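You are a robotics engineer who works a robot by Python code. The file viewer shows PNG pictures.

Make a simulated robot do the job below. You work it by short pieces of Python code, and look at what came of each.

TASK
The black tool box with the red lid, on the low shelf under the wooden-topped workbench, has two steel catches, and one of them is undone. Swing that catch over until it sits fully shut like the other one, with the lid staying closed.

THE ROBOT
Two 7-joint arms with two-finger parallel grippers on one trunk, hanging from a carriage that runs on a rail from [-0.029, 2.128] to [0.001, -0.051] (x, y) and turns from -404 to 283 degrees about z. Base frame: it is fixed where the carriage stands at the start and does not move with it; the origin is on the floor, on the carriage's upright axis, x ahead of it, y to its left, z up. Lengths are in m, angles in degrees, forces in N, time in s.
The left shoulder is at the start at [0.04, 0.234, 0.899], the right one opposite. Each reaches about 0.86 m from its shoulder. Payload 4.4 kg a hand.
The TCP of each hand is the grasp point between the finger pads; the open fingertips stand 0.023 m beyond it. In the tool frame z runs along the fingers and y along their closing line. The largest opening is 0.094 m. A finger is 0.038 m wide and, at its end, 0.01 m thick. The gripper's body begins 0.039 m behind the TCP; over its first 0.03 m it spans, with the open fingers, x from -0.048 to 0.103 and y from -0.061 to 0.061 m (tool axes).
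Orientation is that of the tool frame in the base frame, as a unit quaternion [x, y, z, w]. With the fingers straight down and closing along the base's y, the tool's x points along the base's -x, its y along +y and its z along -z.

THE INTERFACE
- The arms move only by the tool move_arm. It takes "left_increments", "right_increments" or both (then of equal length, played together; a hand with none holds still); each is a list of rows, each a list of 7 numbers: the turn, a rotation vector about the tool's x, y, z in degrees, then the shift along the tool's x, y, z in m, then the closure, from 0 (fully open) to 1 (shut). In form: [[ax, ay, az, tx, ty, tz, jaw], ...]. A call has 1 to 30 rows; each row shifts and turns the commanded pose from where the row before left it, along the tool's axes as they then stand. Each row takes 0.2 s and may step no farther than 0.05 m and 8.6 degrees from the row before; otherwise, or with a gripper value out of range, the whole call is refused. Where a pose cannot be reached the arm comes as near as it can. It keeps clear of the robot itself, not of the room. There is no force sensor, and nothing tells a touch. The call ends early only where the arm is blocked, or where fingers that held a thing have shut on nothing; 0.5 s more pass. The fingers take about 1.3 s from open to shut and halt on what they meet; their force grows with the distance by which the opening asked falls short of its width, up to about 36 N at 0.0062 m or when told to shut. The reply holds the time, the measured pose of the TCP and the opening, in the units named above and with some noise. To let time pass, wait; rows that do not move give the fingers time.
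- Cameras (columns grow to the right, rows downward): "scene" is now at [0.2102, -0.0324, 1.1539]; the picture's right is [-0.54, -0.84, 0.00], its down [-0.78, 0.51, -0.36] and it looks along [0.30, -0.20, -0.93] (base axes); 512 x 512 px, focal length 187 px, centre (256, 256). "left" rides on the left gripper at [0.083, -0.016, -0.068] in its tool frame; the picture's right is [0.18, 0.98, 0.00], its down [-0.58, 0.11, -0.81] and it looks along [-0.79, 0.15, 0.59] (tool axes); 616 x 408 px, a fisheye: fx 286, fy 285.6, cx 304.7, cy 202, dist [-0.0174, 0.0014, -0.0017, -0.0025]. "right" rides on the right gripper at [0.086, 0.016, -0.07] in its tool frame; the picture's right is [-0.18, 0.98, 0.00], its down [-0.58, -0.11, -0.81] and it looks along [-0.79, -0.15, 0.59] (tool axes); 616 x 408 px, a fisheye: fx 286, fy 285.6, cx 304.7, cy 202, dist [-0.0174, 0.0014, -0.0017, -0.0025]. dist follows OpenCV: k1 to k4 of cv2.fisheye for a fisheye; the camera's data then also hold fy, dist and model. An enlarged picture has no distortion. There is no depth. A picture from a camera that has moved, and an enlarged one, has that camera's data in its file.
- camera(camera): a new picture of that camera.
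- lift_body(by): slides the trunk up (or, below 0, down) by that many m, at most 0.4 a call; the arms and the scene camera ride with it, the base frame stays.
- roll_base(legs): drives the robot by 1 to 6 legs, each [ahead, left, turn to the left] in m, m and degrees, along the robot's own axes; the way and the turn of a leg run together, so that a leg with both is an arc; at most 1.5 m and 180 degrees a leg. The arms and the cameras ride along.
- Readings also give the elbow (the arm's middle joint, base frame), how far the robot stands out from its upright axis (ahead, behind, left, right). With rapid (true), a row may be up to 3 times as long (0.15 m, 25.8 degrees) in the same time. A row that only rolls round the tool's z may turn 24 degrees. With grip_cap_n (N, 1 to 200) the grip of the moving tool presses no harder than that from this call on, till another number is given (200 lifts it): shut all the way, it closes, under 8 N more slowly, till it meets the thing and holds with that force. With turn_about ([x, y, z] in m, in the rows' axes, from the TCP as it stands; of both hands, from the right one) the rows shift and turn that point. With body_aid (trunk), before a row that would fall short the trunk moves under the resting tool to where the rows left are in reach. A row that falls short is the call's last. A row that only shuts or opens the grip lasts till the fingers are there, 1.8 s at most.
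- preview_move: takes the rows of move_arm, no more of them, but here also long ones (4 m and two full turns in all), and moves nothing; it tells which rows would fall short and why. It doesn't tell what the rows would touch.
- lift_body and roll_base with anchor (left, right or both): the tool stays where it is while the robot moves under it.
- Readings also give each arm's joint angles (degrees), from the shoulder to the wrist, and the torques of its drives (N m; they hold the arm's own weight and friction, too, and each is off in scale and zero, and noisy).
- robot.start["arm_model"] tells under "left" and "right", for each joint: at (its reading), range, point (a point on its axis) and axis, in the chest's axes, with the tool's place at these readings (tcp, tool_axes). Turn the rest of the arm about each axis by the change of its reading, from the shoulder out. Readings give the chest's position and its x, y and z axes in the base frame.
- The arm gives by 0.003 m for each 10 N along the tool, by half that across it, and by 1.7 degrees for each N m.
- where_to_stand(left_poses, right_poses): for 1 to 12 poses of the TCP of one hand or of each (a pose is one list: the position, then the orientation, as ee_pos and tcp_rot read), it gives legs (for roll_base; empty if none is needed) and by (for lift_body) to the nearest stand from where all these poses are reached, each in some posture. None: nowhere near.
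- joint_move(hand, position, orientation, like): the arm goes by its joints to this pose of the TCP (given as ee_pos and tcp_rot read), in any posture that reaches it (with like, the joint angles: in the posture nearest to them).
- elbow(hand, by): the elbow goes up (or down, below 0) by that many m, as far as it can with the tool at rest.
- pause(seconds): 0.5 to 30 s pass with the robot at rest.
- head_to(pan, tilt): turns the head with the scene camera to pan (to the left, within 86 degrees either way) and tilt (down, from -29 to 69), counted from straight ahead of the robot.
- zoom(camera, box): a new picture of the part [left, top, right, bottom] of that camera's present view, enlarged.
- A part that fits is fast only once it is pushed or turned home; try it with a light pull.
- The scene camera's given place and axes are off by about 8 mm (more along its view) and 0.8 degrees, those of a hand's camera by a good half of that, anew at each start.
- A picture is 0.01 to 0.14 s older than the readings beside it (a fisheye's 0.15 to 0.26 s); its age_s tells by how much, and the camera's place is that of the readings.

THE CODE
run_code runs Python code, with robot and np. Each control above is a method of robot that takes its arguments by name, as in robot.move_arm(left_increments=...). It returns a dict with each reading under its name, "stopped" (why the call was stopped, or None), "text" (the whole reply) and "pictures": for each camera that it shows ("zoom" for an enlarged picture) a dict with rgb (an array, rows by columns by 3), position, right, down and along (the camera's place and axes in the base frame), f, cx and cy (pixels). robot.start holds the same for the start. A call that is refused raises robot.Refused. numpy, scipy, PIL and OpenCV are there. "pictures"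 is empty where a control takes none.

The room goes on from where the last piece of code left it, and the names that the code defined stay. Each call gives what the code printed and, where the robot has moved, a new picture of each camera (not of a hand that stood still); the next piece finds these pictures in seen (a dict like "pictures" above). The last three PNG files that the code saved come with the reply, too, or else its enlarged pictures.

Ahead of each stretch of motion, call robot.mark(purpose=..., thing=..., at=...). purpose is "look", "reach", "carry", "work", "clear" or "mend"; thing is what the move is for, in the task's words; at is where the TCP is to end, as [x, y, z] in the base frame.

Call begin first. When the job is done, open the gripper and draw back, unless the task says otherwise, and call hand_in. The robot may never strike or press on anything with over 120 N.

Request:
begin()

```text
The code runs in /workdir/runs/start0.
time_s: 0.0
left_ee_pos: [0.4216, 0.1516, 0.6003]
left_tcp_rot: [0.0, 1.0, 0.0, 0.001]
left_gripper_width: 0.094
left_joint angles: [36.0, 30.6, -46.5, 118.5, 51.7, -115.2, 61.0]
left_joint torques: [17.27, 3.02, 5.57, 4.46, 0.11, 0.04, -0.02]
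left_elbow: [0.2545, 0.4071, 0.6415]
right_ee_pos: [0.4683, -0.2659, 0.5097]
right_tcp_rot: [-0.001, 1.0, 0.0, 0.0]
right_gripper_width: 0.0938
right_joint angles: [20.6, 30.0, -25.6, 103.2, 36.9, -107.3, 30.0]
right_joint torques: [10.06, 4.13, 7.31, 6.3, 0.2, -0.1, -0.12]
right_elbow: [0.1822, -0.4096, 0.5996]
trunk travel left (down, up): [-0.036, 0.734]
robot x, y, heading: [-0.0033, -0.0027, -0.1]
stands out: [0.521, 0.094, 0.485, 0.49]
chest position: [0.0001, 0.0004, 0.8986]
chest axes: [[1.0, 0.0, 0.0], [0.0, 1.0, 0.0], [0.0, 0.0, 1.0]]
head pan, tilt: [-32.9, 68.8]
at 0 s; pictures: scene, right, left
```

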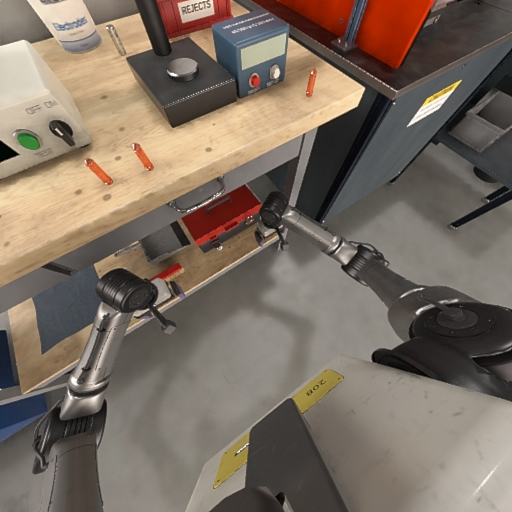

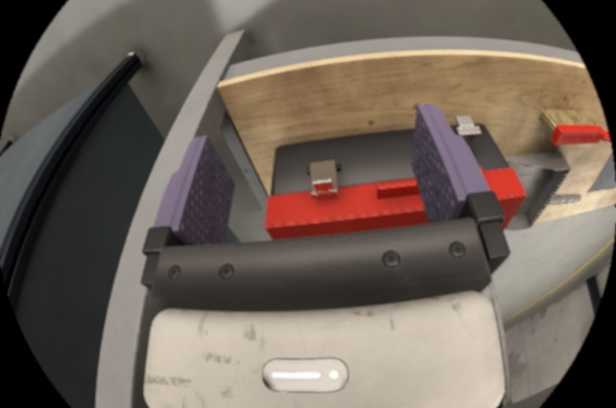

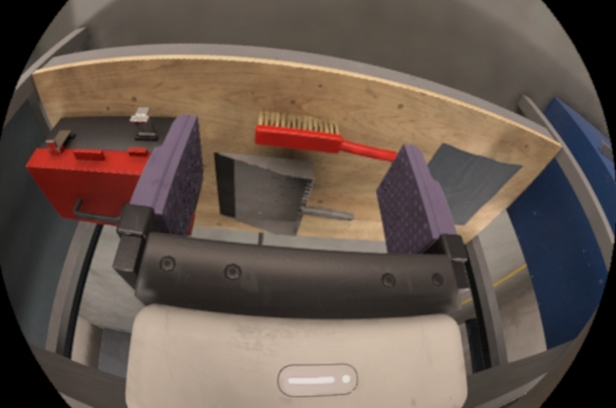

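```python
import json
from PIL import Image
s=robot.start
print(s.keys())
for k,p in s['pictures'].items():
    print(k,{a:b for a,b in p.items() if a!='rgb'})
print(s['arm_model'])
z1=robot.zoom(camera='scene',box=[180,180,280,280])
z2=robot.zoom(camera='right',box=[410,80,530,200])
z3=robot.zoom(camera='left',box=[30,80,170,200])
for z in (z1,z2,z3):
    p=z['pictures']['zoom'];print({a:b for a,b in p.items() if a!='rgb'},p['rgb'].shape)
```

```text
dict_keys(['stopped', 'text', 'time_s', 'left_ee_pos', 'left_tcp_rot', 'left_gripper_width', 'left_joint angles', 'left_joint torques', 'left_elbow', 'right_ee_pos', 'right_tcp_rot', 'right_gripper_width', 'right_joint angles', 'right_joint torques', 'right_elbow', 'trunk travel left (down, up)', 'robot x, y, heading', 'stands out', 'chest position', 'chest axes', 'head pan, tilt', 'pictures', 'arm_model'])
scene {'position': array([ 0.2102, -0.0324,  1.1539]), 'right': array([-0.5427, -0.8399,  0.    ]), 'down': array([-0.7828,  0.5059, -0.3624]), 'along': array([ 0.3043, -0.1967, -0.932 ]), 'f': 187.3, 'cx': 256.0, 'cy': 256.0, 'age_s': 0.031}
right {'position': array([ 0.3814, -0.2526,  0.5801]), 'right': array([ 1.851e-01,  9.827e-01, -6.000e-04]), 'down': array([ 0.5799, -0.1089,  0.8074]), 'along': array([ 0.7934, -0.1498, -0.5901]), 'f': 286.0, 'cx': 304.7, 'cy': 202.0, 'fy': 285.6, 'dist': array([-0.0174,  0.0014, -0.0017, -0.0025]), 'model': 'fisheye', 'age_s': 0.219}
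left {'position': array([0.3381, 0.137 , 0.6668]), 'right': array([-1.836e-01,  9.830e-01, -7.000e-04]), 'down': array([0.5822, 0.1094, 0.8056]), 'along': array([ 0.792 ,  0.1475, -0.5923]), 'f': 286.0, 'cx': 304.7, 'cy': 202.0, 'fy': 285.6, 'dist': array([-0.0174,  0.0014, -0.0017, -0.0025]), 'model': 'fisheye', 'age_s': 0.156}
{'left': {'at': [36.0, 30.61, -46.5, 118.48, 51.66, -115.16, 60.98], 'range': [[-66.0, 170.0], [-23.0, 147.0], [-147.0, 147.0], [2.0, 144.0], [-164.0, 164.0], [-115.0, 115.0], [-172.0, 172.0]], 'point': [[0.04, 0.1614, 0.0], [0.04, 0.2344, 0.0], [0.0968, 0.2916, -0.0782], [0.2536, 0.4055, -0.2575], [0.3248, 0.3277, -0.2307], [0.422, 0.1526, -0.1367], [0.422, 0.1526, -0.1917]], 'axis': [[0.0, -1.0, 0.0], [0.8091, 0.0, 0.5877], [-0.5058, -0.5091, 0.6963], [-0.3809, -0.5925, -0.7099], [-0.4392, 0.7915, -0.425], [-0.8744, -0.4851, 0.0001], [0.0002, -0.0001, 1.0]], 'slides': [False, False, False, False, False, False, False], 'tcp': [0.422, 0.1526, -0.2987], 'tool_axes': [[-1.0, -0.0001, 0.0002], [-0.0001, 1.0, 0.0001], [-0.0002, 0.0001, -1.0]]}, 'right': {'at': [20.62, 29.98, -25.59, 103.19, 36.91, -107.31, 30.04], 'range': [[-66.0, 170.0], [-23.0, 147.0], [-147.0, 147.0], [2.0, 144.0], [-164.0, 164.0], [-115.0, 115.0], [-172.0, 172.0]], 'point': [[0.04, -0.1614, 0.0], [0.04, -0.2343, 0.0], [0.0743, -0.2905, -0.0911], [0.183, -0.4098, -0.3], [0.2849, -0.3725, -0.2929], [0.4678, -0.2666, -0.227], [0.4678, -0.2667, -0.282]], 'axis': [[0.0, -1.0, 0.0], [-0.936, 0.0, -0.3521], [0.305, -0.4997, -0.8107], [0.2456, -0.7812, 0.5739], [0.8263, 0.4783, 0.2975], [0.5008, -0.8656, 0.0008], [0.0004, -0.0007, -1.0]], 'slides': [False, False, False, False, False, False, False], 'tcp': [0.4679, -0.2667, -0.389], 'tool_axes': [[-1.0, -0.0002, -0.0004], [-0.0002, 1.0,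 -0.0007], [0.0004, -0.0007, -1.0]]}}
{'position': array([ 0.2102, -0.0324,  1.1539]), 'right': array([-0.5427, -0.8399,  0.    ]), 'down': array([-0.7828,  0.5059, -0.3624]), 'along': array([ 0.3043, -0.1967, -0.932 ]), 'f': 958.8, 'cx': 389.1, 'cy': 389.1, 'age_s': 0.031} (512, 512, 3)
{'position': array([ 0.3814, -0.2526,  0.5801]), 'right': array([ 1.851e-01,  9.827e-01, -6.000e-04]), 'down': array([ 0.5799, -0.1089,  0.8074]), 'along': array([ 0.7934, -0.1498, -0.5901]), 'f': 827.4, 'cx': -320.3, 'cy': 564.7, 'age_s': 0.219} (616, 616, 3)
{'position': array([0.3381, 0.137 , 0.6668]), 'right': array([-1.836e-01,  9.830e-01, -7.000e-04]), 'down': array([0.5822, 0.1094, 0.8056]), 'along': array([ 0.792 ,  0.1475, -0.5923]), 'f': 516.2, 'cx': 879.8, 'cy': 505.5, 'age_s': 0.156} (616, 616, 3)
at 0 s; pictures: 002_zoom.png, 003_zoom.png, 004_zoom.png
```

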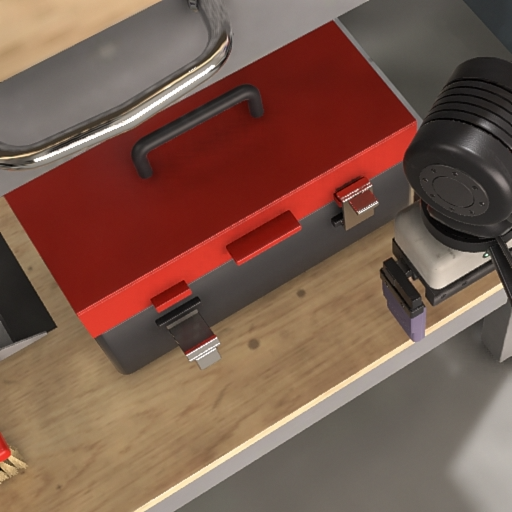

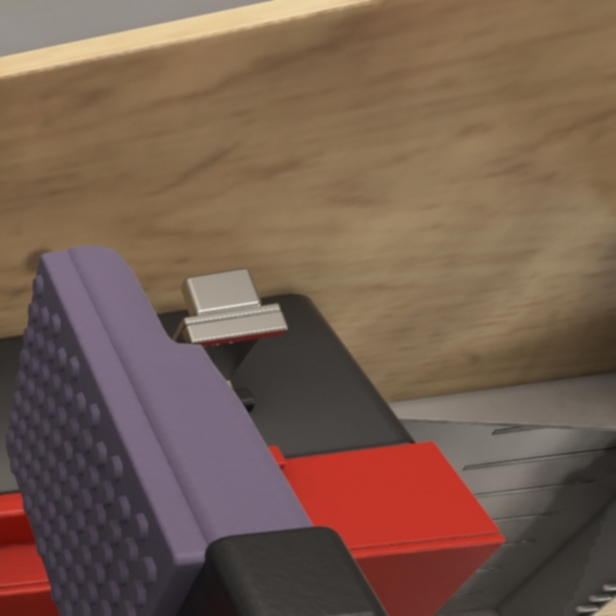

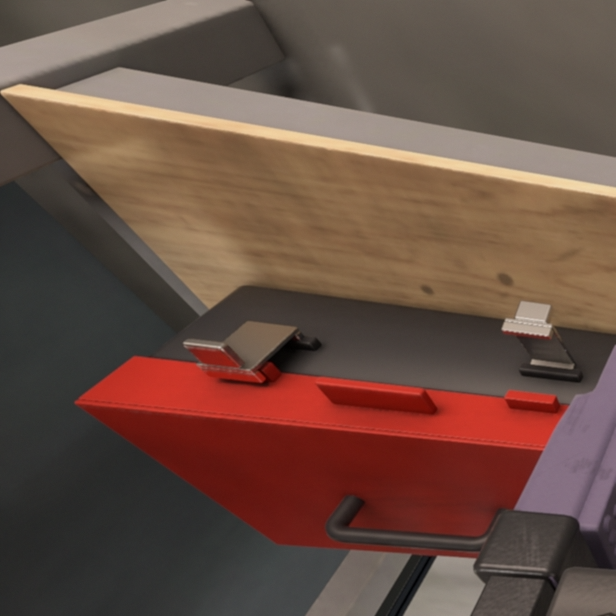

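```python
Z={}
def zz(name,cam,box):
    p=robot.zoom(camera=cam,box=box)['pictures']['zoom'];Z[name]=p;return p
Z['s0']=z1['pictures']['zoom'];Z['r0']=z2['pictures']['zoom'];Z['l0']=z3['pictures']['zoom']
zz('s1','scene',[200,225,235,260])
zz('l1','left',[120,100,175,155])
zz('l2','left',[35,115,85,165])
```

```text
at 0 s; pictures: 005_zoom.png, 006_zoom.png, 007_zoom.png
```

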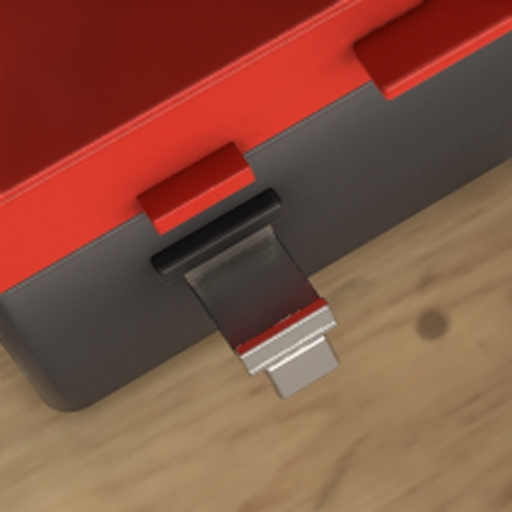

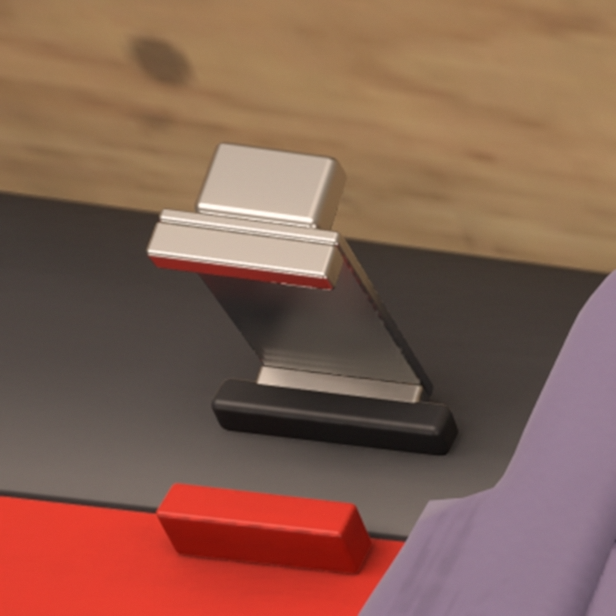

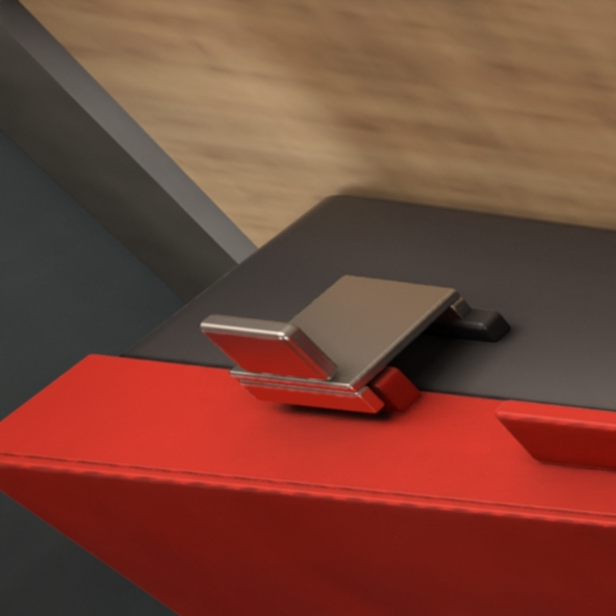

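```python
zz('s2','scene',[232,200,267,235])
zz('r2','right',[295,150,355,210])
zz('r3','right',[250,40,550,340])
```

```text
at 0 s; pictures: 008_zoom.png, 009_zoom.png, 010_zoom.png
```

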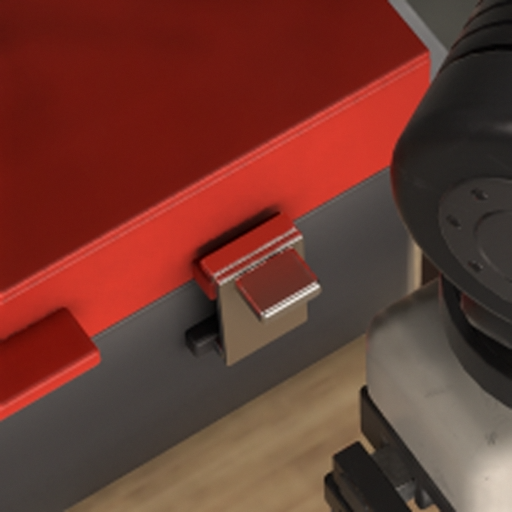

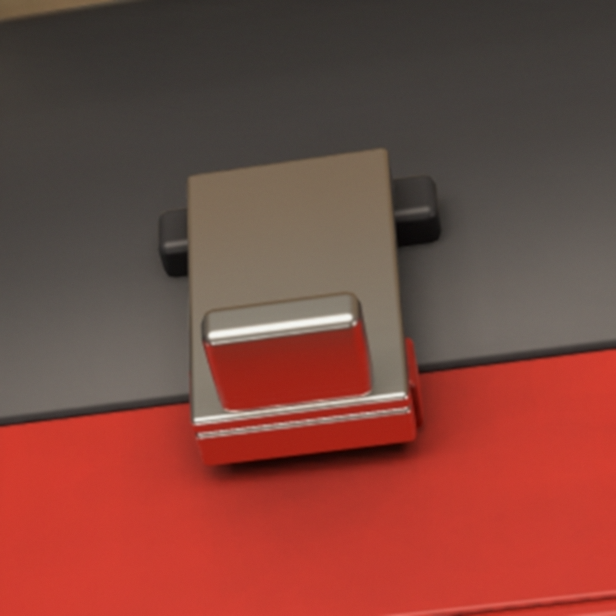

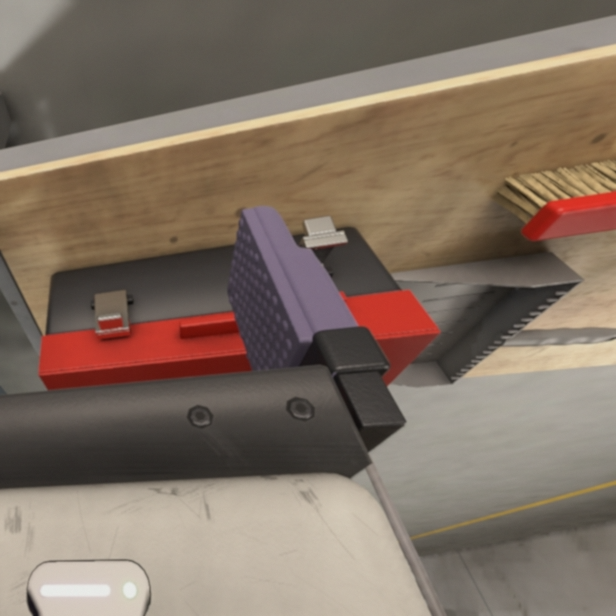

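```python
def ray(p,uv):
    d=p['along']+p['right']*(uv[0]-p['cx'])/p['f']+p['down']*(uv[1]-p['cy'])/p.get('fy',p['f'])
    return np.array(p['position']),d/np.linalg.norm(d)
def tri(obs):
    A=np.zeros((3,3));b=np.zeros(3);rs=[]
    for n,uv in obs.items():
        o,d=ray(Z[n],uv);M=np.eye(3)-np.outer(d,d);A+=M;b+=M@o;rs.append((o,M))
    x=np.linalg.solve(A,b)
    return x,[round(float(np.linalg.norm(M@(x-o)))*1000,1) for o,M in rs]
P={
'lidTFL':{'s0':(78,316),'r0':(503,540)},
'lidBFL':{'s0':(94,338),'r0':(433,443)},
'lidTFR':{'s2':(429,54),'l0':(76,403),'r3':(39,375)},
'lidBFR':{'l2':(91,354),'r3':(43,336)},
'lidTBR':{'s0':(334,20),'l0':(277,544)},
'o_tabL':{'s1':(283,398),'l1':(336,157),'r0':(248,268)},
'o_tabR':{'s1':(339,366),'l1':(221,144),'r0':(186,277)},
'o_hookL':{'s1':(243,358),'l1':(329,279),'r0':(287,329)},
'o_hookR':{'s1':(328,307),'l1':(148,252)},
'o_plateEndL':{'s1':(253,375),'l1':(338,232),'r0':(281,304)},
'o_plateEndR':{'s1':(336,325),'l1':(162,211)},
'keepTOL':{'s1':(160,232),'l1':(342,532)},
'keepTOR':{'s1':(253,176),'l1':(158,511)},
'keepTIL':{'s1':(138,198),'l1':(360,573)},
'keepTIR':{'s1':(234,142),'l1':(180,555)},
'baseTIL':{'s1':(152,260),'l1':(446,454)},
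'baseTIR':{'s1':(273,188),'l1':(224,430)},
'baseTOL':{'s1':(163,277),'l1':(437,427)},
'baseTOR':{'s1':(281,204),'l1':(212,403)},
'c_tabTL':{'s2':(262,316),'l2':(290,335),'r2':(356,320)},
'c_tabTR':{'s2':(318,285),'l2':(202,327),'r2':(207,336)},
'c_plateBL':{'s2':(228,365),'l2':(457,290),'r2':(387,150)},
'c_plateBR':{'s2':(307,320),'l2':(346,276),'r2':(189,177)},
'c_plateTL':{'s2':(219,283),'l2':(353,386),'r2':(408,396)},
'c_plateTR':{'s2':(302,235),'l2':(231,371),'r2':(193,421)},
'knot1':{'s1':(432,324),'l1':(160,60)},
'knot2':{'s0':(301,294),'l0':(427,290),'r3':(174,240)},
}
for k,o in P.items():
    x,r=tri(o);print(k,np.round(x,4),r)
```

```text
lidTFL [ 0.6661 -0.0027  0.3952] [2.9, 2.9]
lidBFL [ 0.666  -0.0028  0.3473] [2.4, 2.4]
lidTFR [ 0.6739 -0.3588  0.3993] [3.5, 4.4, 3.0]
lidBFR [ 0.6727 -0.3563  0.3521] [3.1, 3.1]
lidTBR [ 0.8277 -0.348   0.4069] [17.3, 17.3]
o_tabL [ 0.6077 -0.0723  0.3014] [4.1, 4.5, 1.4]
o_tabR [ 0.6081 -0.0941  0.3013] [4.4, 5.1, 1.7]
o_hookL [ 0.6154 -0.0666  0.3292] [4.8, 4.9, 1.5]
o_hookR [ 0.6113 -0.0963  0.3362] [3.8, 3.8]
o_plateEndL [ 0.6116 -0.0668  0.32  ] [3.9, 4.4, 1.3]
o_plateEndR [ 0.6084 -0.0961  0.3274] [3.7, 3.7]
keepTOL [ 0.647  -0.061   0.3693] [4.0, 4.0]
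keepTOR [ 0.649  -0.0957  0.3681] [3.9, 3.9]
keepTIL [ 0.6611 -0.0614  0.368 ] [2.8, 2.8]
keepTIR [ 0.6632 -0.0968  0.3668] [3.2, 3.2]
baseTIL [ 0.6589 -0.056   0.3321] [3.1, 3.1]
baseTIR [ 0.6625 -0.1026  0.3295] [3.6, 3.6]
baseTOL [ 0.6518 -0.0561  0.3316] [3.1, 3.1]
baseTOR [ 0.6554 -0.1021  0.3298] [3.2, 3.2]
c_tabTL [ 0.6372 -0.2698  0.3657] [3.1, 4.1, 1.7]
c_tabTR [ 0.6367 -0.2915  0.3667] [3.1, 4.7, 2.4]
c_plateBL [ 0.6535 -0.2638  0.317 ] [3.5, 4.6, 1.7]
c_plateBR [ 0.6537 -0.2966  0.3174] [3.6, 4.7, 2.0]
c_plateTL [ 0.6549 -0.264   0.367 ] [3.0, 4.1, 1.9]
c_plateTR [ 0.6553 -0.2971  0.3671] [2.9, 3.9, 2.3]
knot1 [ 0.6249 -0.131   0.2555] [4.2, 4.2]
knot2 [ 0.65   -0.2031  0.2511] [4.3, 5.1, 1.0]
at 0 s; pictures: none, as the robot has not moved
```

```python
zz('rf1','right',[130,110,270,290])
zz('rf2','right',[390,90,530,270])
zz('s3','scene',[240,185,310,255])
```

```text
at 0 s; pictures: 011_zoom.png, 012_zoom.png, 013_zoom.png
```

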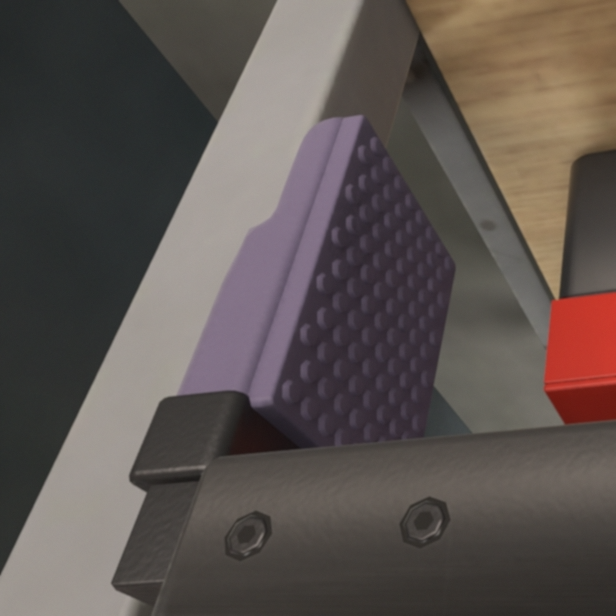

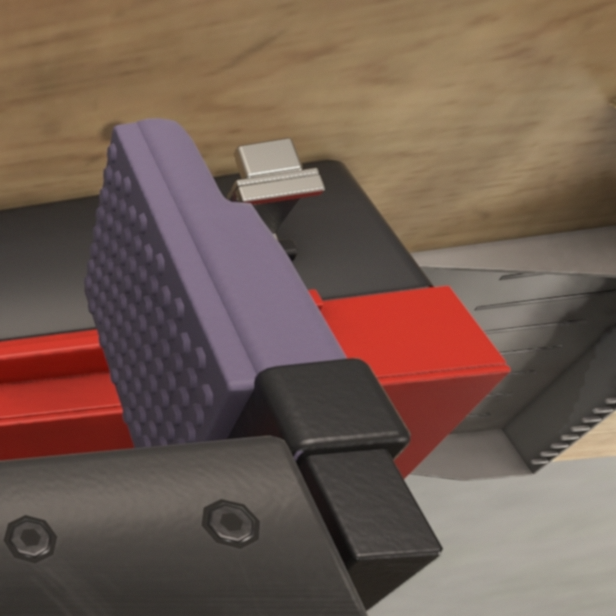

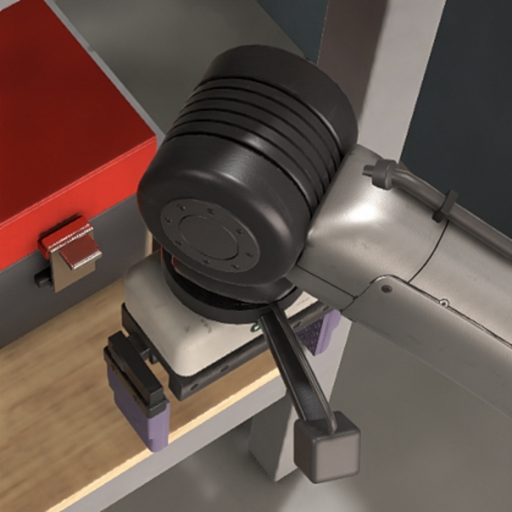

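```python
zz('s4','scene',[100,100,340,340])
zz('r4','right',[190,10,400,220])
zz('l4','left',[100,20,330,250])
```

```text
at 0 s; pictures: 014_zoom.png, 015_zoom.png, 016_zoom.png
```

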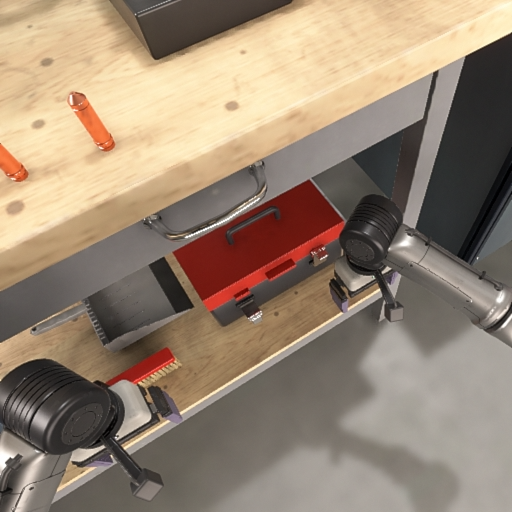

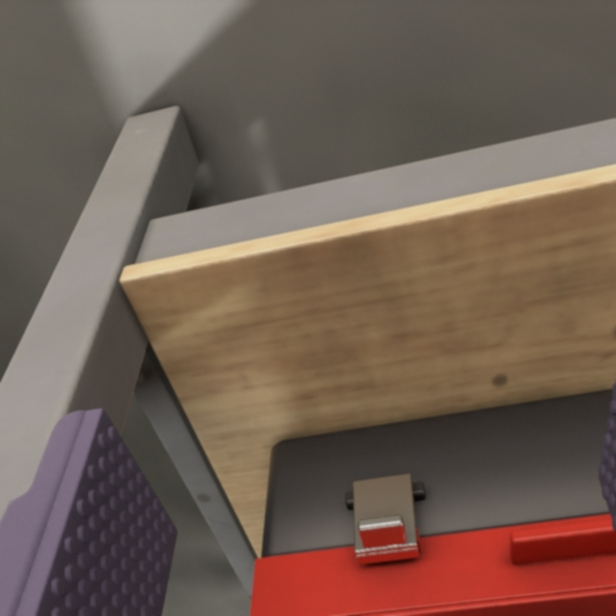

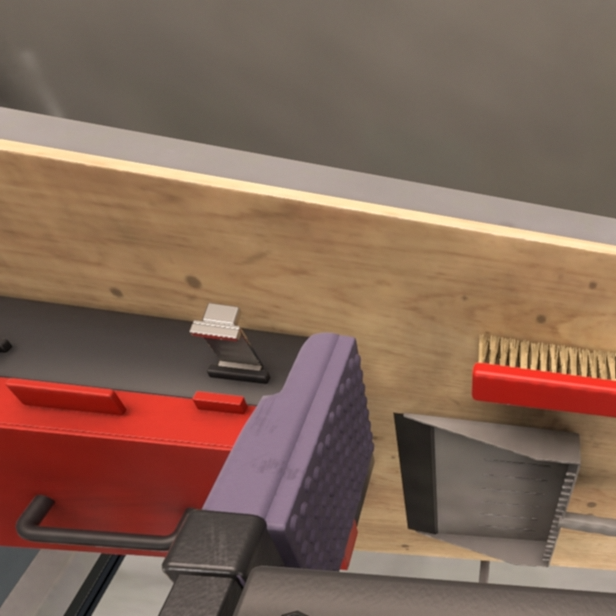

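```python
from scipy.spatial.transform import Rotation as R
from scipy.optimize import least_squares
np.set_printoptions(suppress=True,precision=4,linewidth=160)
def tool(st,h): return np.array(st[h+'_ee_pos']),R.from_quat(st[h+'_tcp_rot']).as_matrix()
pR,RR=tool(s,'right');pL,RL=tool(s,'left')
def on_tool_plane(n,uv,ax,val,pp,Rm):
    o,d=ray(Z[n],uv);o=Rm.T@(o-pp);d=Rm.T@d
    return o+d*(val-o[ax])/d[ax]
for uv in [(362,116),(455,265),(272,405)]: print('rf1',uv,on_tool_plane('rf1',uv,1,-0.047,pR,RR))
for uv in [(362,116),(272,405),(320,122),(270,222),(247,235),(181,392),(162,400),(131,477),(112,585),(215,459)]: print('rf1 x',uv,on_tool_plane('rf1',uv,0,0.019,pR,RR))
for uv in [(114,126),(229,390),(175,122),(228,200),(252,205),(345,358),(367,362),(408,440),(441,549)]: print('rf2 x',uv,on_tool_plane('rf2',uv,0,0.019,pR,RR))
P['shelfTR']={'r4':(120,280),'l0':(2,92)}
P['lidBFR']['r4']=(255,559)
P['knot2']['r4']=(500,380);P['knot1']['l4']=(193,282)
P['legFootL']={'r4':(178,106),'s3':(272,483)}
P.pop('lidTBR')
for k in ['shelfTR','legFootL']:print(k,tri(P[k]))
def onz(n,uv,z):
    o,d=ray(Z[n],uv);return o+d*(z-o[2])/d[2]
for n,uv in [('r4',(120,280)),('r4',(615,180)),('r0',(0,78)),('r0',(370,2)),('l4',(0,150)),('l4',(300,202)),('l4',(615,252)),('s0',(135,511)),('s0',(390,348))]:
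    print(n,uv,onz(n,uv,0.25))
print('brush',onz('l4',(474,400),0.28),onz('l4',(480,335),0.26))
```

```text
rf1 (362, 116) [ 0.0138 -0.047   0.0286]
rf1 (455, 265) [-0.0235 -0.047   0.0291]
rf1 (272, 405) [ 0.0132 -0.047  -0.0224]
rf1 x (362, 116) [ 0.019  -0.0427  0.0216]
rf1 x (272, 405) [ 0.019  -0.0422 -0.0262]
rf1 x (320, 122) [ 0.019  -0.0493  0.0218]
rf1 x (270, 222) [ 0.019  -0.0513  0.0024]
rf1 x (247, 235) [ 0.019  -0.0541  0.0006]
rf1 x (181, 392) [ 0.019  -0.0545 -0.0232]
rf1 x (162, 400) [ 0.019  -0.0566 -0.024 ]
rf1 x (131, 477) [ 0.019  -0.0565 -0.0335]
rf1 x (112, 585) [ 0.019  -0.0535 -0.0451]
rf1 x (215, 459) [ 0.019  -0.047  -0.0322]
rf2 x (114, 126) [0.019  0.0464 0.0219]
rf2 x (229, 390) [ 0.019   0.0463 -0.026 ]
rf2 x (175, 122) [0.019  0.0544 0.0206]
rf2 x (228, 200) [0.019  0.0557 0.003 ]
rf2 x (252, 205) [0.019  0.058  0.0015]
rf2 x (345, 358) [ 0.019   0.0586 -0.0235]
rf2 x (367, 362) [ 0.019   0.0603 -0.0243]
rf2 x (408, 440) [ 0.019   0.0599 -0.0339]
rf2 x (441, 549) [ 0.019   0.0575 -0.0449]
shelfTR (array([ 0.549 , -0.4026,  0.2516]), [3.0, 3.0])
legFootL (array([ 0.5187, -0.3849,  0.0904]), [4.3, 4.3])
r4 (120, 280) [ 0.5465 -0.4028  0.25  ]
r4 (615, 180) [ 0.5432 -0.1519  0.25  ]
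r0 (0, 78) [ 0.5438 -0.1613  0.25  ]
r0 (370, 2) [ 0.5417 -0.0371  0.25  ]
l4 (0, 150) [ 0.5509 -0.23    0.25  ]
l4 (300, 202) [ 0.5483 -0.0284  0.25  ]
l4 (615, 252) [0.5412 0.2183 0.25  ]
s0 (135, 511) [0.5324 0.051  0.25  ]
s0 (390, 348) [ 0.5429 -0.2486  0.25  ]
brush [0.6971 0.1132 0.28  ] [0.6344 0.1138 0.26  ]
at 0 s; pictures: none, as the robot has not moved
```

```python
P.pop('legFootL',None)
def camof(n): return n[0]
def proj(p,X,dp=np.zeros(3),dr=np.zeros(3)):
    Rm=R.from_rotvec(dr).as_matrix()
    d=Rm.T@(X-p['position']-dp)
    return np.array([p['cx']+p['f']*(d@p['right'])/(d@p['along']),p['cy']+p['f']*(d@p['down'])/(d@p['along'])])
def angres(p,uv,X,dp,dr):
    o,d=ray(p,uv);d=R.from_rotvec(dr).apply(d);v=X-o-dp;v/=np.linalg.norm(v)
    return np.cross(d,v)
known=[('rf1',(363,114),pR+RR@np.array([0.019,-0.047,0.023])),('rf1',(456,265),pR+RR@np.array([-0.019,-0.047,0.023])),
       ('rf2',(113,125),pR+RR@np.array([0.019,0.047,0.023])),('rf2',(86,285),pR+RR@np.array([-0.019,0.047,0.023])),
       ('l4',(355,336),pL+RL@np.array([0.019,-0.047,0.023]))]
keys=list(P);X0=np.array([tri(P[k])[0] for k in keys]);ci={'s':0,'r':1,'l':2}
def res(v):
    c=v[:18].reshape(3,6);X=v[18:].reshape(-1,3);r=[]
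    for i,k in enumerate(keys):
        for n,uv in P[k].items():
            cc=c[ci[n[0]]];r+=list(angres(Z[n],uv,X[i],cc[:3],cc[3:])/0.0012)
    for n,uv,x in known:
        cc=c[ci[n[0]]];r+=list(angres(Z[n],uv,x,cc[:3],cc[3:])/0.008)
    for j,(a,b) in enumerate([(0.006,0.6),(0.003,0.35),(0.003,0.35)]):
        r+=list(c[j,:3]/a)+list(c[j,3:]/np.radians(b))
    g=lambda k:X[keys.index(k)]
    for a,b in [('lidTFL','lidTFR'),('lidBFL','lidBFR'),('knot1','shelfTR'),('knot2','shelfTR')]: r.append((g(a)[2]-g(b)[2])/0.0007)
    for a,b in [('lidTFL','lidBFL'),('lidTFR','lidBFR')]: r+=list((g(a)[:2]-g(b)[:2])/0.0005)
    return np.array(r)
sol=least_squares(res,np.r_[np.zeros(18),X0.ravel()],loss='soft_l1')
C=sol.x[:18].reshape(3,6);X=dict(zip(keys,sol.x[18:].reshape(-1,3)))
print(sol.cost,C[:,:3],np.degrees(C[:,3:]))
for k in keys:print(k,X[k])
```

```text
15.092896801031623 [[ 0.0069 -0.0014 -0.0101]
 [-0.0034 -0.0015  0.0038]
 [-0.005  -0.002   0.0001]] [[ 0.1423 -0.1504 -0.3858]
 [-0.0022 -0.1711  0.128 ]
 [ 0.1017  0.05   -0.0002]]
lidTFL [ 0.6646 -0.005   0.4012]
lidBFL [ 0.6646 -0.0049  0.3529]
lidTFR [ 0.6705 -0.3582  0.4016]
lidBFR [ 0.6702 -0.3584  0.3528]
o_tabL [ 0.6063 -0.0732  0.3032]
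o_tabR [ 0.607  -0.0951  0.3027]
o_hookL [ 0.6144 -0.0674  0.3309]
o_hookR [ 0.6137 -0.0997  0.3316]
o_plateEndL [ 0.6101 -0.0675  0.3218]
o_plateEndR [ 0.6107 -0.0996  0.3226]
keepTOL [ 0.6518 -0.0649  0.363 ]
keepTOR [ 0.6521 -0.0993  0.3635]
keepTIL [ 0.6653 -0.0656  0.3616]
keepTIR [ 0.6662 -0.1006  0.362 ]
baseTIL [ 0.6638 -0.0602  0.3246]
baseTIR [ 0.6657 -0.1063  0.3242]
baseTOL [ 0.6565 -0.0603  0.3241]
baseTOR [ 0.6582 -0.106   0.3244]
c_tabTL [ 0.6357 -0.2702  0.3671]
c_tabTR [ 0.6351 -0.2921  0.3677]
c_plateBL [ 0.6523 -0.2643  0.318 ]
c_plateBR [ 0.6524 -0.2971  0.3183]
c_plateTL [ 0.6531 -0.2644  0.3686]
c_plateTR [ 0.6532 -0.2973  0.3687]
knot1 [ 0.6271 -0.1342  0.2508]
knot2 [ 0.6501 -0.2042  0.2509]
shelfTR [ 0.5463 -0.4055  0.2508]
at 0 s; pictures: none, as the robot has not moved
```

```python
from scipy.spatial.transform import Slerp
YC=-0.083
def ori(th,side=1):
    t=np.radians(th);z=np.array([np.cos(t),0,-np.sin(t)]);x=np.array([0,side,0.]);y=np.cross(z,x)
    return R.from_euler('z',1,degrees=True)*R.from_matrix(np.c_[x,y,z])
def tcp_from_E(ex,ez,Ro,side=1,y=None):
    return np.array([ex,YC if y is None else y,ez])-Ro.apply([0,side*0.009,0.023])
def rows_for(p0,R0,poses):
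    rows=[];p,Rc=np.array(p0),R0
    for q,Rq,j in poses:
        rows.append([*map(float,(Rc.inv()*Rq).as_rotvec(degrees=True)),*map(float,Rc.inv().apply(q-p)),float(j)]);p,Rc=q,Rq
    return rows
R0=R.from_quat(s['right_tcp_rot'])
for th in (30,35):
  for side in (1,-1):
    Ro=ori(th,side)
    poses=[(tcp_from_E(a,b,Ro,side),Ro,1) for a,b in [(0.585,0.305),(0.62,0.287),(0.619,0.315),(0.63,0.34),(0.652,0.352)]]
    r=robot.preview_move(right_increments=rows_for(pR,R0,poses))
    print(th,side,r['text'])
    print(robot.where_to_stand(right_poses=[[*map(float,p),*map(float,q.as_quat())] for p,q,_ in poses])['text'])
```

```text
30 1 right hand would fall short: row 2 (row 2: the arm would meet the robot's body; short by 0.012 m and 0.0 degrees; another posture of the arm reaches the last pose; with body_aid the robot looks for a place from which the rows are in reach)
legs: [[0.0, 0.0, 60.0]]
by: 0.0
30 -1 every row is in reach
legs: [[0.0, 0.0, 60.0]]
by: 0.0
35 1 every row is in reach
legs: [[0.0, 0.0, 60.0]]
by: 0.0
35 -1 every row is in reach
legs: [[0.0, 0.0, 60.0]]
by: 0.0
at 0 s; pictures: scene
```

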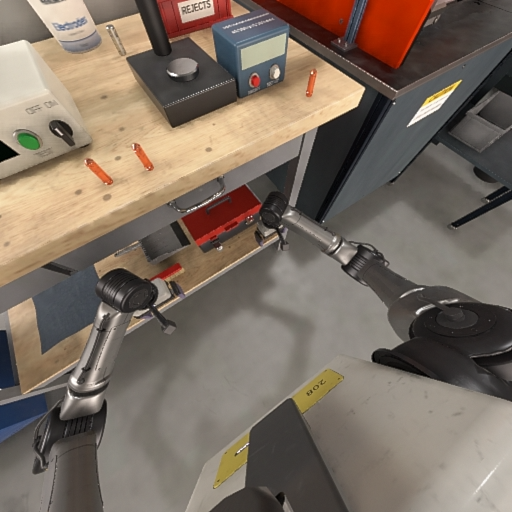

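```python
AM=s['arm_model']['right']
def fk(q,chest=np.array(s['chest position'])):
    Rm=np.eye(3);t=np.zeros(3);pts=[]
    for i in range(7):
        a=np.array(AM['axis'][i]);p=np.array(AM['point'][i]);pts.append(Rm@p+t+chest)
        Ri=R.from_rotvec(a/np.linalg.norm(a)*np.radians(q[i]-AM['at'][i])).as_matrix()
        t=t+Rm@(p-Ri@p);Rm=Rm@Ri
    return Rm@np.array(AM['tcp'])+t+chest,Rm@np.array(AM['tool_axes']).T,pts
rg=np.array(AM['range'])
def ik(p,Ro,q0,dz=0):
    def f(q):
        a,b,_=fk(q,np.array(s['chest position'])+[0,0,dz]);return np.r_[(a-p)*1000,(R.from_matrix(b).inv()*Ro).as_rotvec(degrees=True)*3,(q-q0)*0.02]
    r=least_squares(f,np.clip(q0,rg[:,0]+.01,rg[:,1]-.01),bounds=(rg[:,0],rg[:,1]));return r.x,np.linalg.norm(r.fun[:3])
for dz in (0,-0.03):
 for th in (30,35,40):
  for side in (1,-1):
    Ro=ori(th,side);q=np.array(AM['at']);sl=Slerp([0,1],R.concatenate([R0,Ro]));p1=tcp_from_E(0.585,0.305,Ro,side)
    for u in np.linspace(0,1,10)[1:]: q,e=ik(pR+(p1-pR)*u,sl(u),q,dz)
    for a,b in [(0.62,0.287),(0.652,0.352)]:
        q,e=ik(tcp_from_E(a,b,Ro,side),Ro,q,dz);print(dz,th,side,np.round(q),round(e,1),fk(q)[2][3])
```

```text
0 30 1 [ 23. -20.  25.  35. -11.   6.  69.] 0.0 [ 0.2072 -0.1191  0.5821]
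0 30 1 [ 22. -23.  21.  51. -20.  -8.  78.] 0.0 [ 0.196  -0.0981  0.5847]
0 30 -1 [ 35.   3. -78.  35. -46. -34.  27.] 0.0 [ 0.2599 -0.2253  0.5939]
0 30 -1 [ 39.  10. -78.  51. -29. -39.  10.] 0.0 [ 0.2813 -0.2692  0.6126]
0 35 1 [ 23. -22.  29.  39. -26.  -2.  80.] 0.0 [ 0.2055 -0.1072  0.5858]
0 35 1 [ 22. -23.  20.  53. -24. -15.  84.] 0.0 [ 0.1978 -0.0974  0.5859]
0 35 -1 [ 35.   5. -75.  39. -35. -33.  13.] 0.0 [ 0.2608 -0.2354  0.5944]
0 35 -1 [ 39.  11. -75.  53. -20. -39.  -0.] 0.0 [ 0.283  -0.273   0.6145]
0 40 1 [ 22. -20.  20.  41. -38. -11. 100.] 0.0 [ 0.2024 -0.1156  0.5809]
0 40 1 [ 22. -20.  13.  54. -27. -24.  93.] 0.0 [ 0.2006 -0.1097  0.5823]
0 40 -1 [ 35.   6. -73.  41. -23. -33.   1.] 0.0 [ 0.2641 -0.2416  0.5969]
0 40 -1 [ 40.  11. -74.  54. -10. -40.  -9.] 0.0 [ 0.2863 -0.2746  0.6176]
-0.03 30 1 [ 18. -22.  21.  49. -18.  -3.  78.] 0.0 [ 0.1782 -0.103   0.5745]
-0.03 30 1 [ 19. -23.  16.  60. -21. -15.  83.] 0.0 [ 0.1801 -0.0953  0.5785]
-0.03 30 -1 [ 35.   9. -76.  49. -37. -39.  15.] 0.0 [ 0.2588 -0.2626  0.5943]
-0.03 30 -1 [ 40.  13. -76.  60. -24. -43.   4.] 0.0 [ 0.2822 -0.2916  0.617 ]
-0.03 35 1 [ 18. -21.  17.  51. -28. -11.  90.] 0.0 [ 0.1773 -0.1056  0.5731]
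-0.03 35 1 [ 19. -22.  13.  61. -23. -23.  87.] 0.0 [ 0.1835 -0.099   0.5785]
-0.03 35 -1 [ 35.  10. -75.  51. -27. -39.   5.] 0.0 [ 0.2611 -0.2684  0.5966]
-0.03 35 -1 [ 40.  14. -75.  61. -15. -44.  -5.] 0.0 [ 0.2851 -0.294   0.62  ]
-0.03 40 1 [ 18. -18.   7.  53. -30. -21. 102.] 0.0 [ 0.1785 -0.1243  0.5668]
-0.03 40 1 [ 20. -18.   4.  62. -24. -31.  97.] 0.0 [ 0.189  -0.1213  0.5724]
-0.03 40 -1 [ 36.  10. -73.  53. -17. -39.  -4.] 0.0 [ 0.2651 -0.2719  0.6   ]
-0.03 40 -1 [ 41.  14. -73.  62.  -7. -45. -12.] 0.0 [ 0.289  -0.2946  0.6236]
at 0 s; pictures: none, as the robot has not moved
```

```python
SIDE=-1;Ro=ori(35,SIDE)
p1=tcp_from_E(0.585,0.308,Ro,SIDE)
def prof(n,ramp=3):
    w=np.minimum(np.minimum(np.arange(1,n+1),np.arange(n,0,-1))/(ramp+0.5),1);return np.clip(np.cumsum(w)/w.sum(),0,1)
sl=Slerp([0,1],R.concatenate([R0,Ro]))
poses=[(pR+(p1-pR)*u,sl(u),min(1,(i+1)/10)) for i,u in enumerate(prof(16))]
rows=rows_for(pR,R0,poses)
print(np.max(np.linalg.norm(np.array(rows)[:,:3],axis=1)),np.max(np.linalg.norm(np.array(rows)[:,3:6],axis=1)))
t=robot.preview_move(right_increments=rows)['text'];print(t)
if 'every row' in t:
    robot.mark(purpose='reach',thing='the undone steel catch of the tool box',at=[float(v) for v in p1])
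    st=robot.move_arm(right_increments=rows);print(st['text']);cmd=(p1,Ro)
print(p1,Ro.as_quat())
```

```text
7.672046373789809 0.021097195934669324
every row is in reach
time_s: 3.6
left_ee_pos: [0.4216, 0.1513, 0.6002]
left_tcp_rot: [0.0, 1.0, 0.0, 0.001]
left_gripper_width: 0.094
left_joint angles: [36.0, 30.6, -46.5, 118.5, 51.7, -115.2, 61.0]
left_joint torques: [17.0, 3.01, 5.46, 4.49, 0.11, 0.05, -0.04]
left_elbow: [0.253, 0.4067, 0.6408]
right_ee_pos: [0.5613, -0.0833, 0.314]
right_tcp_rot: [0.631, -0.623, 0.324, -0.33]
right_gripper_width: 0.0001
right_joint angles: [30.5, 12.0, -73.0, 57.3, -30.5, -42.1, 5.4]
right_joint torques: [11.52, -2.19, 6.1, 5.58, -0.46, -0.33, -0.15]
right_elbow: [0.2363, -0.2847, 0.5866]
right joints allow a turn about the tool's z of: [170.0, -220.0]
trunk travel left (down, up): [-0.036, 0.734]
robot x, y, heading: [-0.0033, -0.0027, -0.1]
stands out: [0.585, 0.094, 0.485, 0.365]
chest position: [-0.0, 0.0002, 0.8986]
chest axes: [[1.0, 0.0, -0.0001], [0.0, 1.0, -0.0001], [0.0001, 0.0001, 1.0]]
head pan, tilt: [-32.9, 68.8]
[ 0.561  -0.0834  0.3138] [ 0.6327 -0.6217  0.3236 -0.3293]
at 4 s; pictures: scene, right
```

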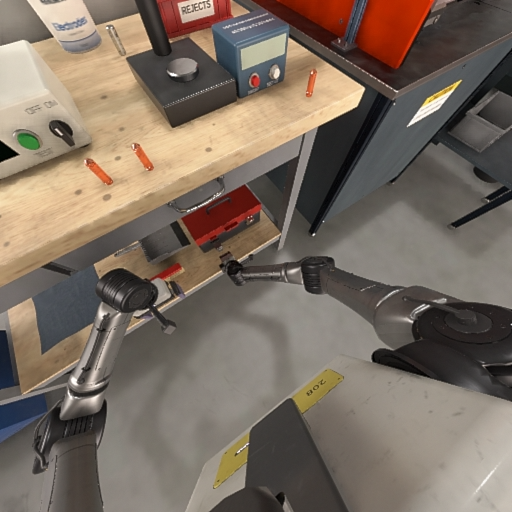

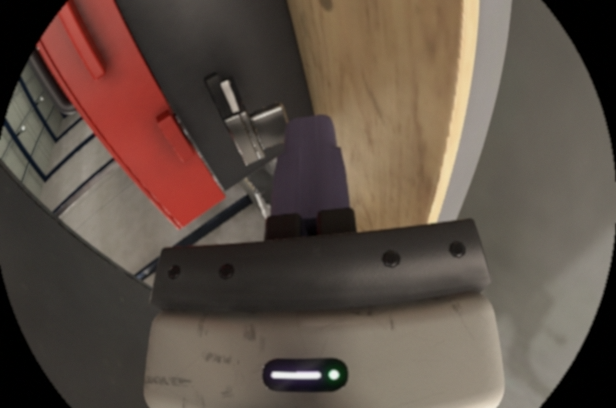

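```python
zz('r5','right',[150,40,350,240])
zz('s5','scene',[200,225,250,275])
zz('l5','left',[100,60,190,150])
for n in ('r5','s5','l5'):
    print(n)
    cc=C[ci[n[0]]] if n[0]!='r' else np.zeros(6)
    for k in ('o_tabL','o_tabR','o_hookL','o_hookR','keepTOR','lidTFL'):print(k,proj(Z[n],X[k],cc[:3],cc[3:]))
    pp,Rm=tool(st,'right')
    for v in ([0.019,-0.009,0.023],[-0.019,-0.009,0.023]):print('tip',proj(Z[n],pp+Rm@v,cc[:3],cc[3:]))
```

```text
r5
o_tabL [412.7776 367.4816]
o_tabR [382.7875 279.7967]
o_hookL [296.686  432.8833]
o_hookR [224.6974 319.0609]
keepTOR [ 20.5264 312.3908]
lidTFL [114.4265 597.8486]
tip [404.6896 315.5452]
tip [455.7667 463.0978]
s5
o_tabL [198.2301 279.7829]
o_tabR [237.8664 255.733 ]
o_hookL [167.5501 249.7432]
o_hookR [229.0357 215.1814]
keepTOR [174.6854 122.3748]
lidTFL [-49.6577 168.4887]
tip [271.0841 278.7697]
tip [201.1617 320.8497]
l5
o_tabL [395.0437 369.4615]
o_tabR [332.3682 360.5594]
o_hookL [390.5905 435.7413]
o_hookR [292.1025 421.1423]
keepTOR [297.0415 562.1643]
lidTFL [544.3251 692.2562]
tip [282.2754 311.2914]
tip [398.5308 328.6083]
at 4 s; pictures: 029_zoom.png, 030_zoom.png, 031_zoom.png
```

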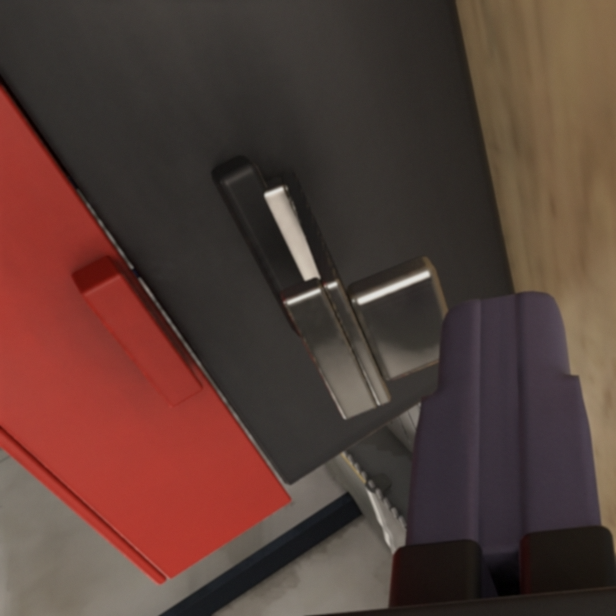

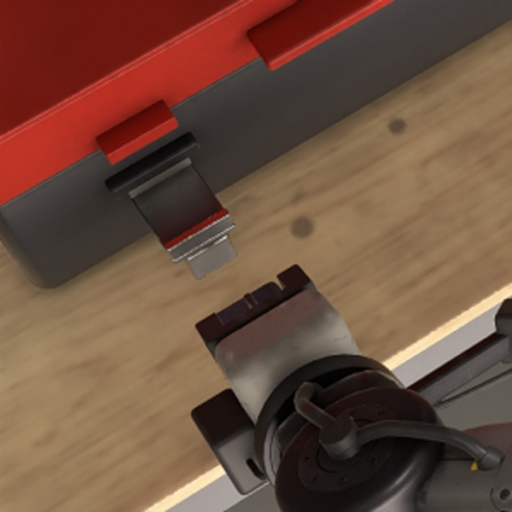

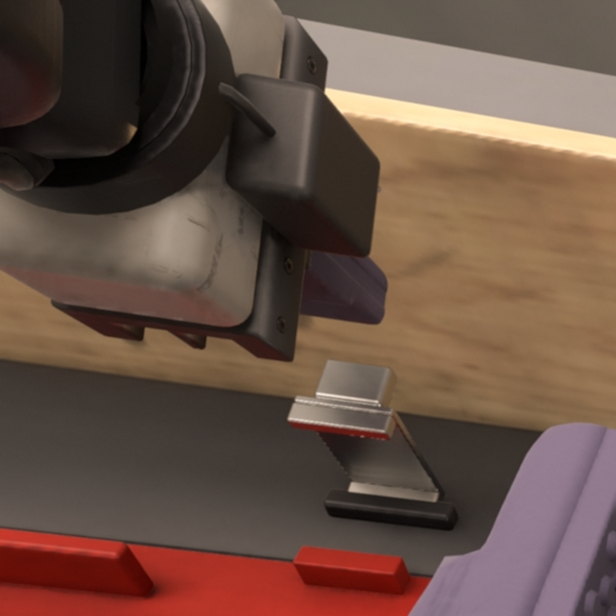

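```python
pR2,RR2=tool(st,'right')
toolR={'r5':RR2}
for k,uv in {'o_tabR':(428,260),'o_hookL':(345,417),'o_hookR':(284,299),'keepTOR':(80,292),'keepTOL':(172,405),'lidTFL':(163,582),'lidBFL':(291,499),'o_plateEndL':(384,404),'o_plateEndR':(330,283)}.items():P[k]['r5']=uv
known2=known+[('r5',(499,295),pR2+RR2@np.array([0.019,0,0.023])),('l5',(381,323),pR2+RR2@np.array([-0.019,-0.008,0.0215]))]
def corr(c,n):
    cc=c[ci[n[0]]]
    if n in toolR:
        M=toolR[n]@RR.T;return M@cc[:3],M@cc[3:]
    return cc[:3],cc[3:]
def res(v):
    c=v[:18].reshape(3,6);X=v[18:].reshape(-1,3);r=[]
    for i,k in enumerate(keys):
        for n,uv in P[k].items(): r+=list(angres(Z[n],uv,X[i],*corr(c,n))/(0.005 if n=='r5' else 0.0012))
    for n,uv,x in known2: r+=list(angres(Z[n],uv,x,*corr(c,n))/(0.003 if n=='l5' else 0.006))
    for j,(a,b) in enumerate([(0.006,0.6),(0.004,0.35),(0.004,0.35)]):
        r+=list(c[j,:3]/a)+list(c[j,3:]/np.radians(b))
    g=lambda k:X[keys.index(k)]
    for a,b in [('lidTFL','lidTFR'),('lidBFL','lidBFR'),('knot1','shelfTR'),('knot2','shelfTR')]: r.append((g(a)[2]-g(b)[2])/0.0007)
    for a,b in [('lidTFL','lidBFL'),('lidTFR','lidBFR')]: r+=list((g(a)[:2]-g(b)[:2])/0.0005)
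    return np.array(r)
sol=least_squares(res,sol.x,loss='soft_l1')
C=sol.x[:18].reshape(3,6);X=dict(zip(keys,sol.x[18:].reshape(-1,3)))
print(sol.cost,C[:,:3],np.degrees(C[:,3:]))
for k in keys:print(k,X[k])
def ony(n,uv,y):
    o,d=ray(Z[n],uv);dp,dr=corr(C,n);o=o+dp;d=R.from_rotvec(dr).apply(d);return o+d*(y-o[1])/d[1]
print('knuckle',ony('r5',(265,190),-0.098),ony('r5',(286,186),-0.098),'plate heel',ony('r5',(290,175),-0.0995))
```

```text
36.13778124215822 [[ 0.0039 -0.0004 -0.001 ]
 [-0.0027 -0.0023  0.0047]
 [-0.0087 -0.001   0.0058]] [[ 0.1026  0.0304 -0.0917]
 [-0.2144  0.4872  0.1633]
 [ 0.5649  0.6038  0.5801]]
lidTFL [ 0.6683 -0.0012  0.3941]
lidBFL [ 0.6683 -0.0011  0.3445]
lidTFR [ 0.6765 -0.3622  0.3945]
lidBFR [ 0.6762 -0.3625  0.3444]
o_tabL [ 0.6079 -0.0715  0.2955]
o_tabR [ 0.6089 -0.0939  0.295 ]
o_hookL [ 0.6161 -0.0655  0.3239]
o_hookR [ 0.6159 -0.0986  0.3243]
o_plateEndL [ 0.6117 -0.0657  0.3147]
o_plateEndR [ 0.6128 -0.0986  0.3151]
keepTOL [ 0.6552 -0.0631  0.356 ]
keepTOR [ 0.6555 -0.0982  0.3567]
keepTIL [ 0.6682 -0.0633  0.3554]
keepTIR [ 0.6693 -0.099   0.3556]
baseTIL [ 0.6669 -0.0579  0.3168]
baseTIR [ 0.6691 -0.1049  0.3163]
baseTOL [ 0.6595 -0.0581  0.3165]
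baseTOR [ 0.6614 -0.1046  0.3167]
c_tabTL [ 0.6394 -0.272   0.3603]
c_tabTR [ 0.6391 -0.2943  0.3608]
c_plateBL [ 0.6565 -0.2661  0.3094]
c_plateBR [ 0.657  -0.2998  0.3093]
c_plateTL [ 0.6573 -0.266   0.3616]
c_plateTR [ 0.6577 -0.2997  0.3615]
knot1 [ 0.6301 -0.134   0.2401]
knot2 [ 0.6536 -0.2049  0.2402]
shelfTR [ 0.5485 -0.412   0.24  ]
knuckle [ 0.6601 -0.098   0.3094] [ 0.6572 -0.098   0.305 ] plate heel [ 0.6579 -0.0995  0.303 ]
at 4 s; pictures: none, as the robot has not moved
```

```python
zz('s6','scene',[208,235,238,265])
zz('l6','left',[122,88,167,133])
zz('r6','right',[195,60,345,210])
for k in keys:
    print(k,{n:round(float(np.linalg.norm(angres(Z[n],uv,X[k],*corr(C,n))))*1000,1) for n,uv in P[k].items()})
for n,uv,x in known2: print(n,uv,proj(Z[n],x,*corr(C,n)))
for n in ('l1','l5','l6','s1','s6','r5','r6'):print(n,{a:b for a,b in Z[n].items() if a!='rgb'})
```

```text
lidTFL {'s0': 1.5, 'r0': 1.4, 'r5': 11.7}
lidBFL {'s0': 0.3, 'r0': 0.5, 'r5': 6.6}
lidTFR {'s2': 0.4, 'l0': 0.7, 'r3': 0.8}
lidBFR {'l2': 1.0, 'r3': 1.4, 'r4': 2.5}
o_tabL {'s1': 1.0, 'l1': 0.3, 'r0': 0.1}
o_tabR {'s1': 0.9, 'l1': 0.7, 'r0': 1.4, 'r5': 6.4}
o_hookL {'s1': 0.8, 'l1': 0.4, 'r0': 0.4, 'r5': 5.7}
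o_hookR {'s1': 0.4, 'l1': 0.4, 'r5': 2.0}
o_plateEndL {'s1': 1.0, 'l1': 0.2, 'r0': 0.1, 'r5': 0.9}
o_plateEndR {'s1': 0.8, 'l1': 0.4, 'r5': 0.4}
keepTOL {'s1': 1.8, 'l1': 0.8, 'r5': 1.3}
keepTOR {'s1': 1.2, 'l1': 0.4, 'r5': 1.3}
keepTIL {'s1': 0.2, 'l1': 0.1}
keepTIR {'s1': 0.1, 'l1': 0.1}
baseTIL {'s1': 0.3, 'l1': 0.1}
baseTIR {'s1': 0.2, 'l1': 0.1}
baseTOL {'s1': 0.3, 'l1': 0.2}
baseTOR {'s1': 0.6, 'l1': 0.3}
c_tabTL {'s2': 0.2, 'l2': 0.9, 'r2': 0.4}
c_tabTR {'s2': 0.2, 'l2': 0.8, 'r2': 0.5}
c_plateBL {'s2': 0.7, 'l2': 0.1, 'r2': 0.2}
c_plateBR {'s2': 0.3, 'l2': 0.2, 'r2': 0.1}
c_plateTL {'s2': 0.6, 'l2': 0.6, 'r2': 0.3}
c_plateTR {'s2': 0.6, 'l2': 0.8, 'r2': 0.3}
knot1 {'s1': 0.6, 'l1': 0.3, 'l4': 0.4}
knot2 {'s0': 0.5, 'l0': 0.5, 'r3': 0.7, 'r4': 0.7}
shelfTR {'r4': 0.8, 'l0': 1.8}
rf1 (363, 114) [369.5133 110.3036]
rf1 (456, 265) [462.6992 268.3628]
rf2 (113, 125) [122.4945 124.1262]
rf2 (86, 285) [ 89.7572 295.2756]
l4 (355, 336) [349.0347 335.5787]
r5 (499, 295) [477.2882 306.6291]
l5 (381, 323) [383.5952 331.6808]
l1 {'position': array([0.3381, 0.137 , 0.6668]), 'right': array([-0.1836,  0.983 , -0.0007]), 'down': array([0.5822, 0.1094, 0.8056]), 'along': array([ 0.792 ,  0.1475, -0.5923]), 'f': 1969.2, 'cx': 1589.9, 'cy': 924.3, 'age_s': 0.156}
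l5 {'position': array([0.338 , 0.1367, 0.6668]), 'right': array([-0.1835,  0.983 , -0.0007]), 'down': array([0.5823, 0.1093, 0.8056]), 'along': array([ 0.792 ,  0.1474, -0.5924]), 'f': 1077.7, 'cx': 1080.1, 'cy': 788.4, 'age_s': 0.163}
l6 {'position': array([0.338 , 0.1367, 0.6668]), 'right': array([-0.1835,  0.983 , -0.0007]), 'down': array([0.5823, 0.1093, 0.8056]), 'along': array([ 0.792 ,  0.1474, -0.5924]), 'f': 2278.1, 'cx': 1840.4, 'cy': 1190.4, 'age_s': 0.163}
s1 {'position': array([ 0.2102, -0.0324,  1.1539]), 'right': array([-0.5427, -0.8399,  0.    ]), 'down': array([-0.7828,  0.5059, -0.3624]), 'along': array([ 0.3043, -0.1967, -0.932 ]), 'f': 2739.4, 'cx': 819.2, 'cy': 453.5, 'age_s': 0.031}
s6 {'position': array([ 0.2101, -0.0326,  1.1539]), 'right': array([-0.5428, -0.8399,  0.0002]), 'down': array([-0.7828,  0.5058, -0.3624]), 'along': array([ 0.3043, -0.1968, -0.932 ]), 'f': 2996.2, 'cx': 784.0, 'cy': 352.0, 'age_s': 0.038}
r5 {'position': array([ 0.4939, -0.1726,  0.3396]), 'right': array([-0.5643,  0.1777, -0.8062]), 'down': array([-0.6057,  0.5744,  0.5505]), 'along': array([ 0.5609,  0.7991, -0.2165]), 'f': 696.9, 'cx': 488.8, 'cy': 511.5, 'age_s': 0.225}
r6 {'position': array([ 0.4939, -0.1726,  0.3396]), 'right': array([-0.5643,  0.1777, -0.8062]), 'down': array([-0.6057,  0.5744,  0.5505]), 'along': array([ 0.5609,  0.7991, -0.2165]), 'f': 1011.0, 'cx': 455.3, 'cy': 586.2, 'age_s': 0.225}
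at 4 s; pictures: 032_zoom.png, 033_zoom.png, 034_zoom.png
```

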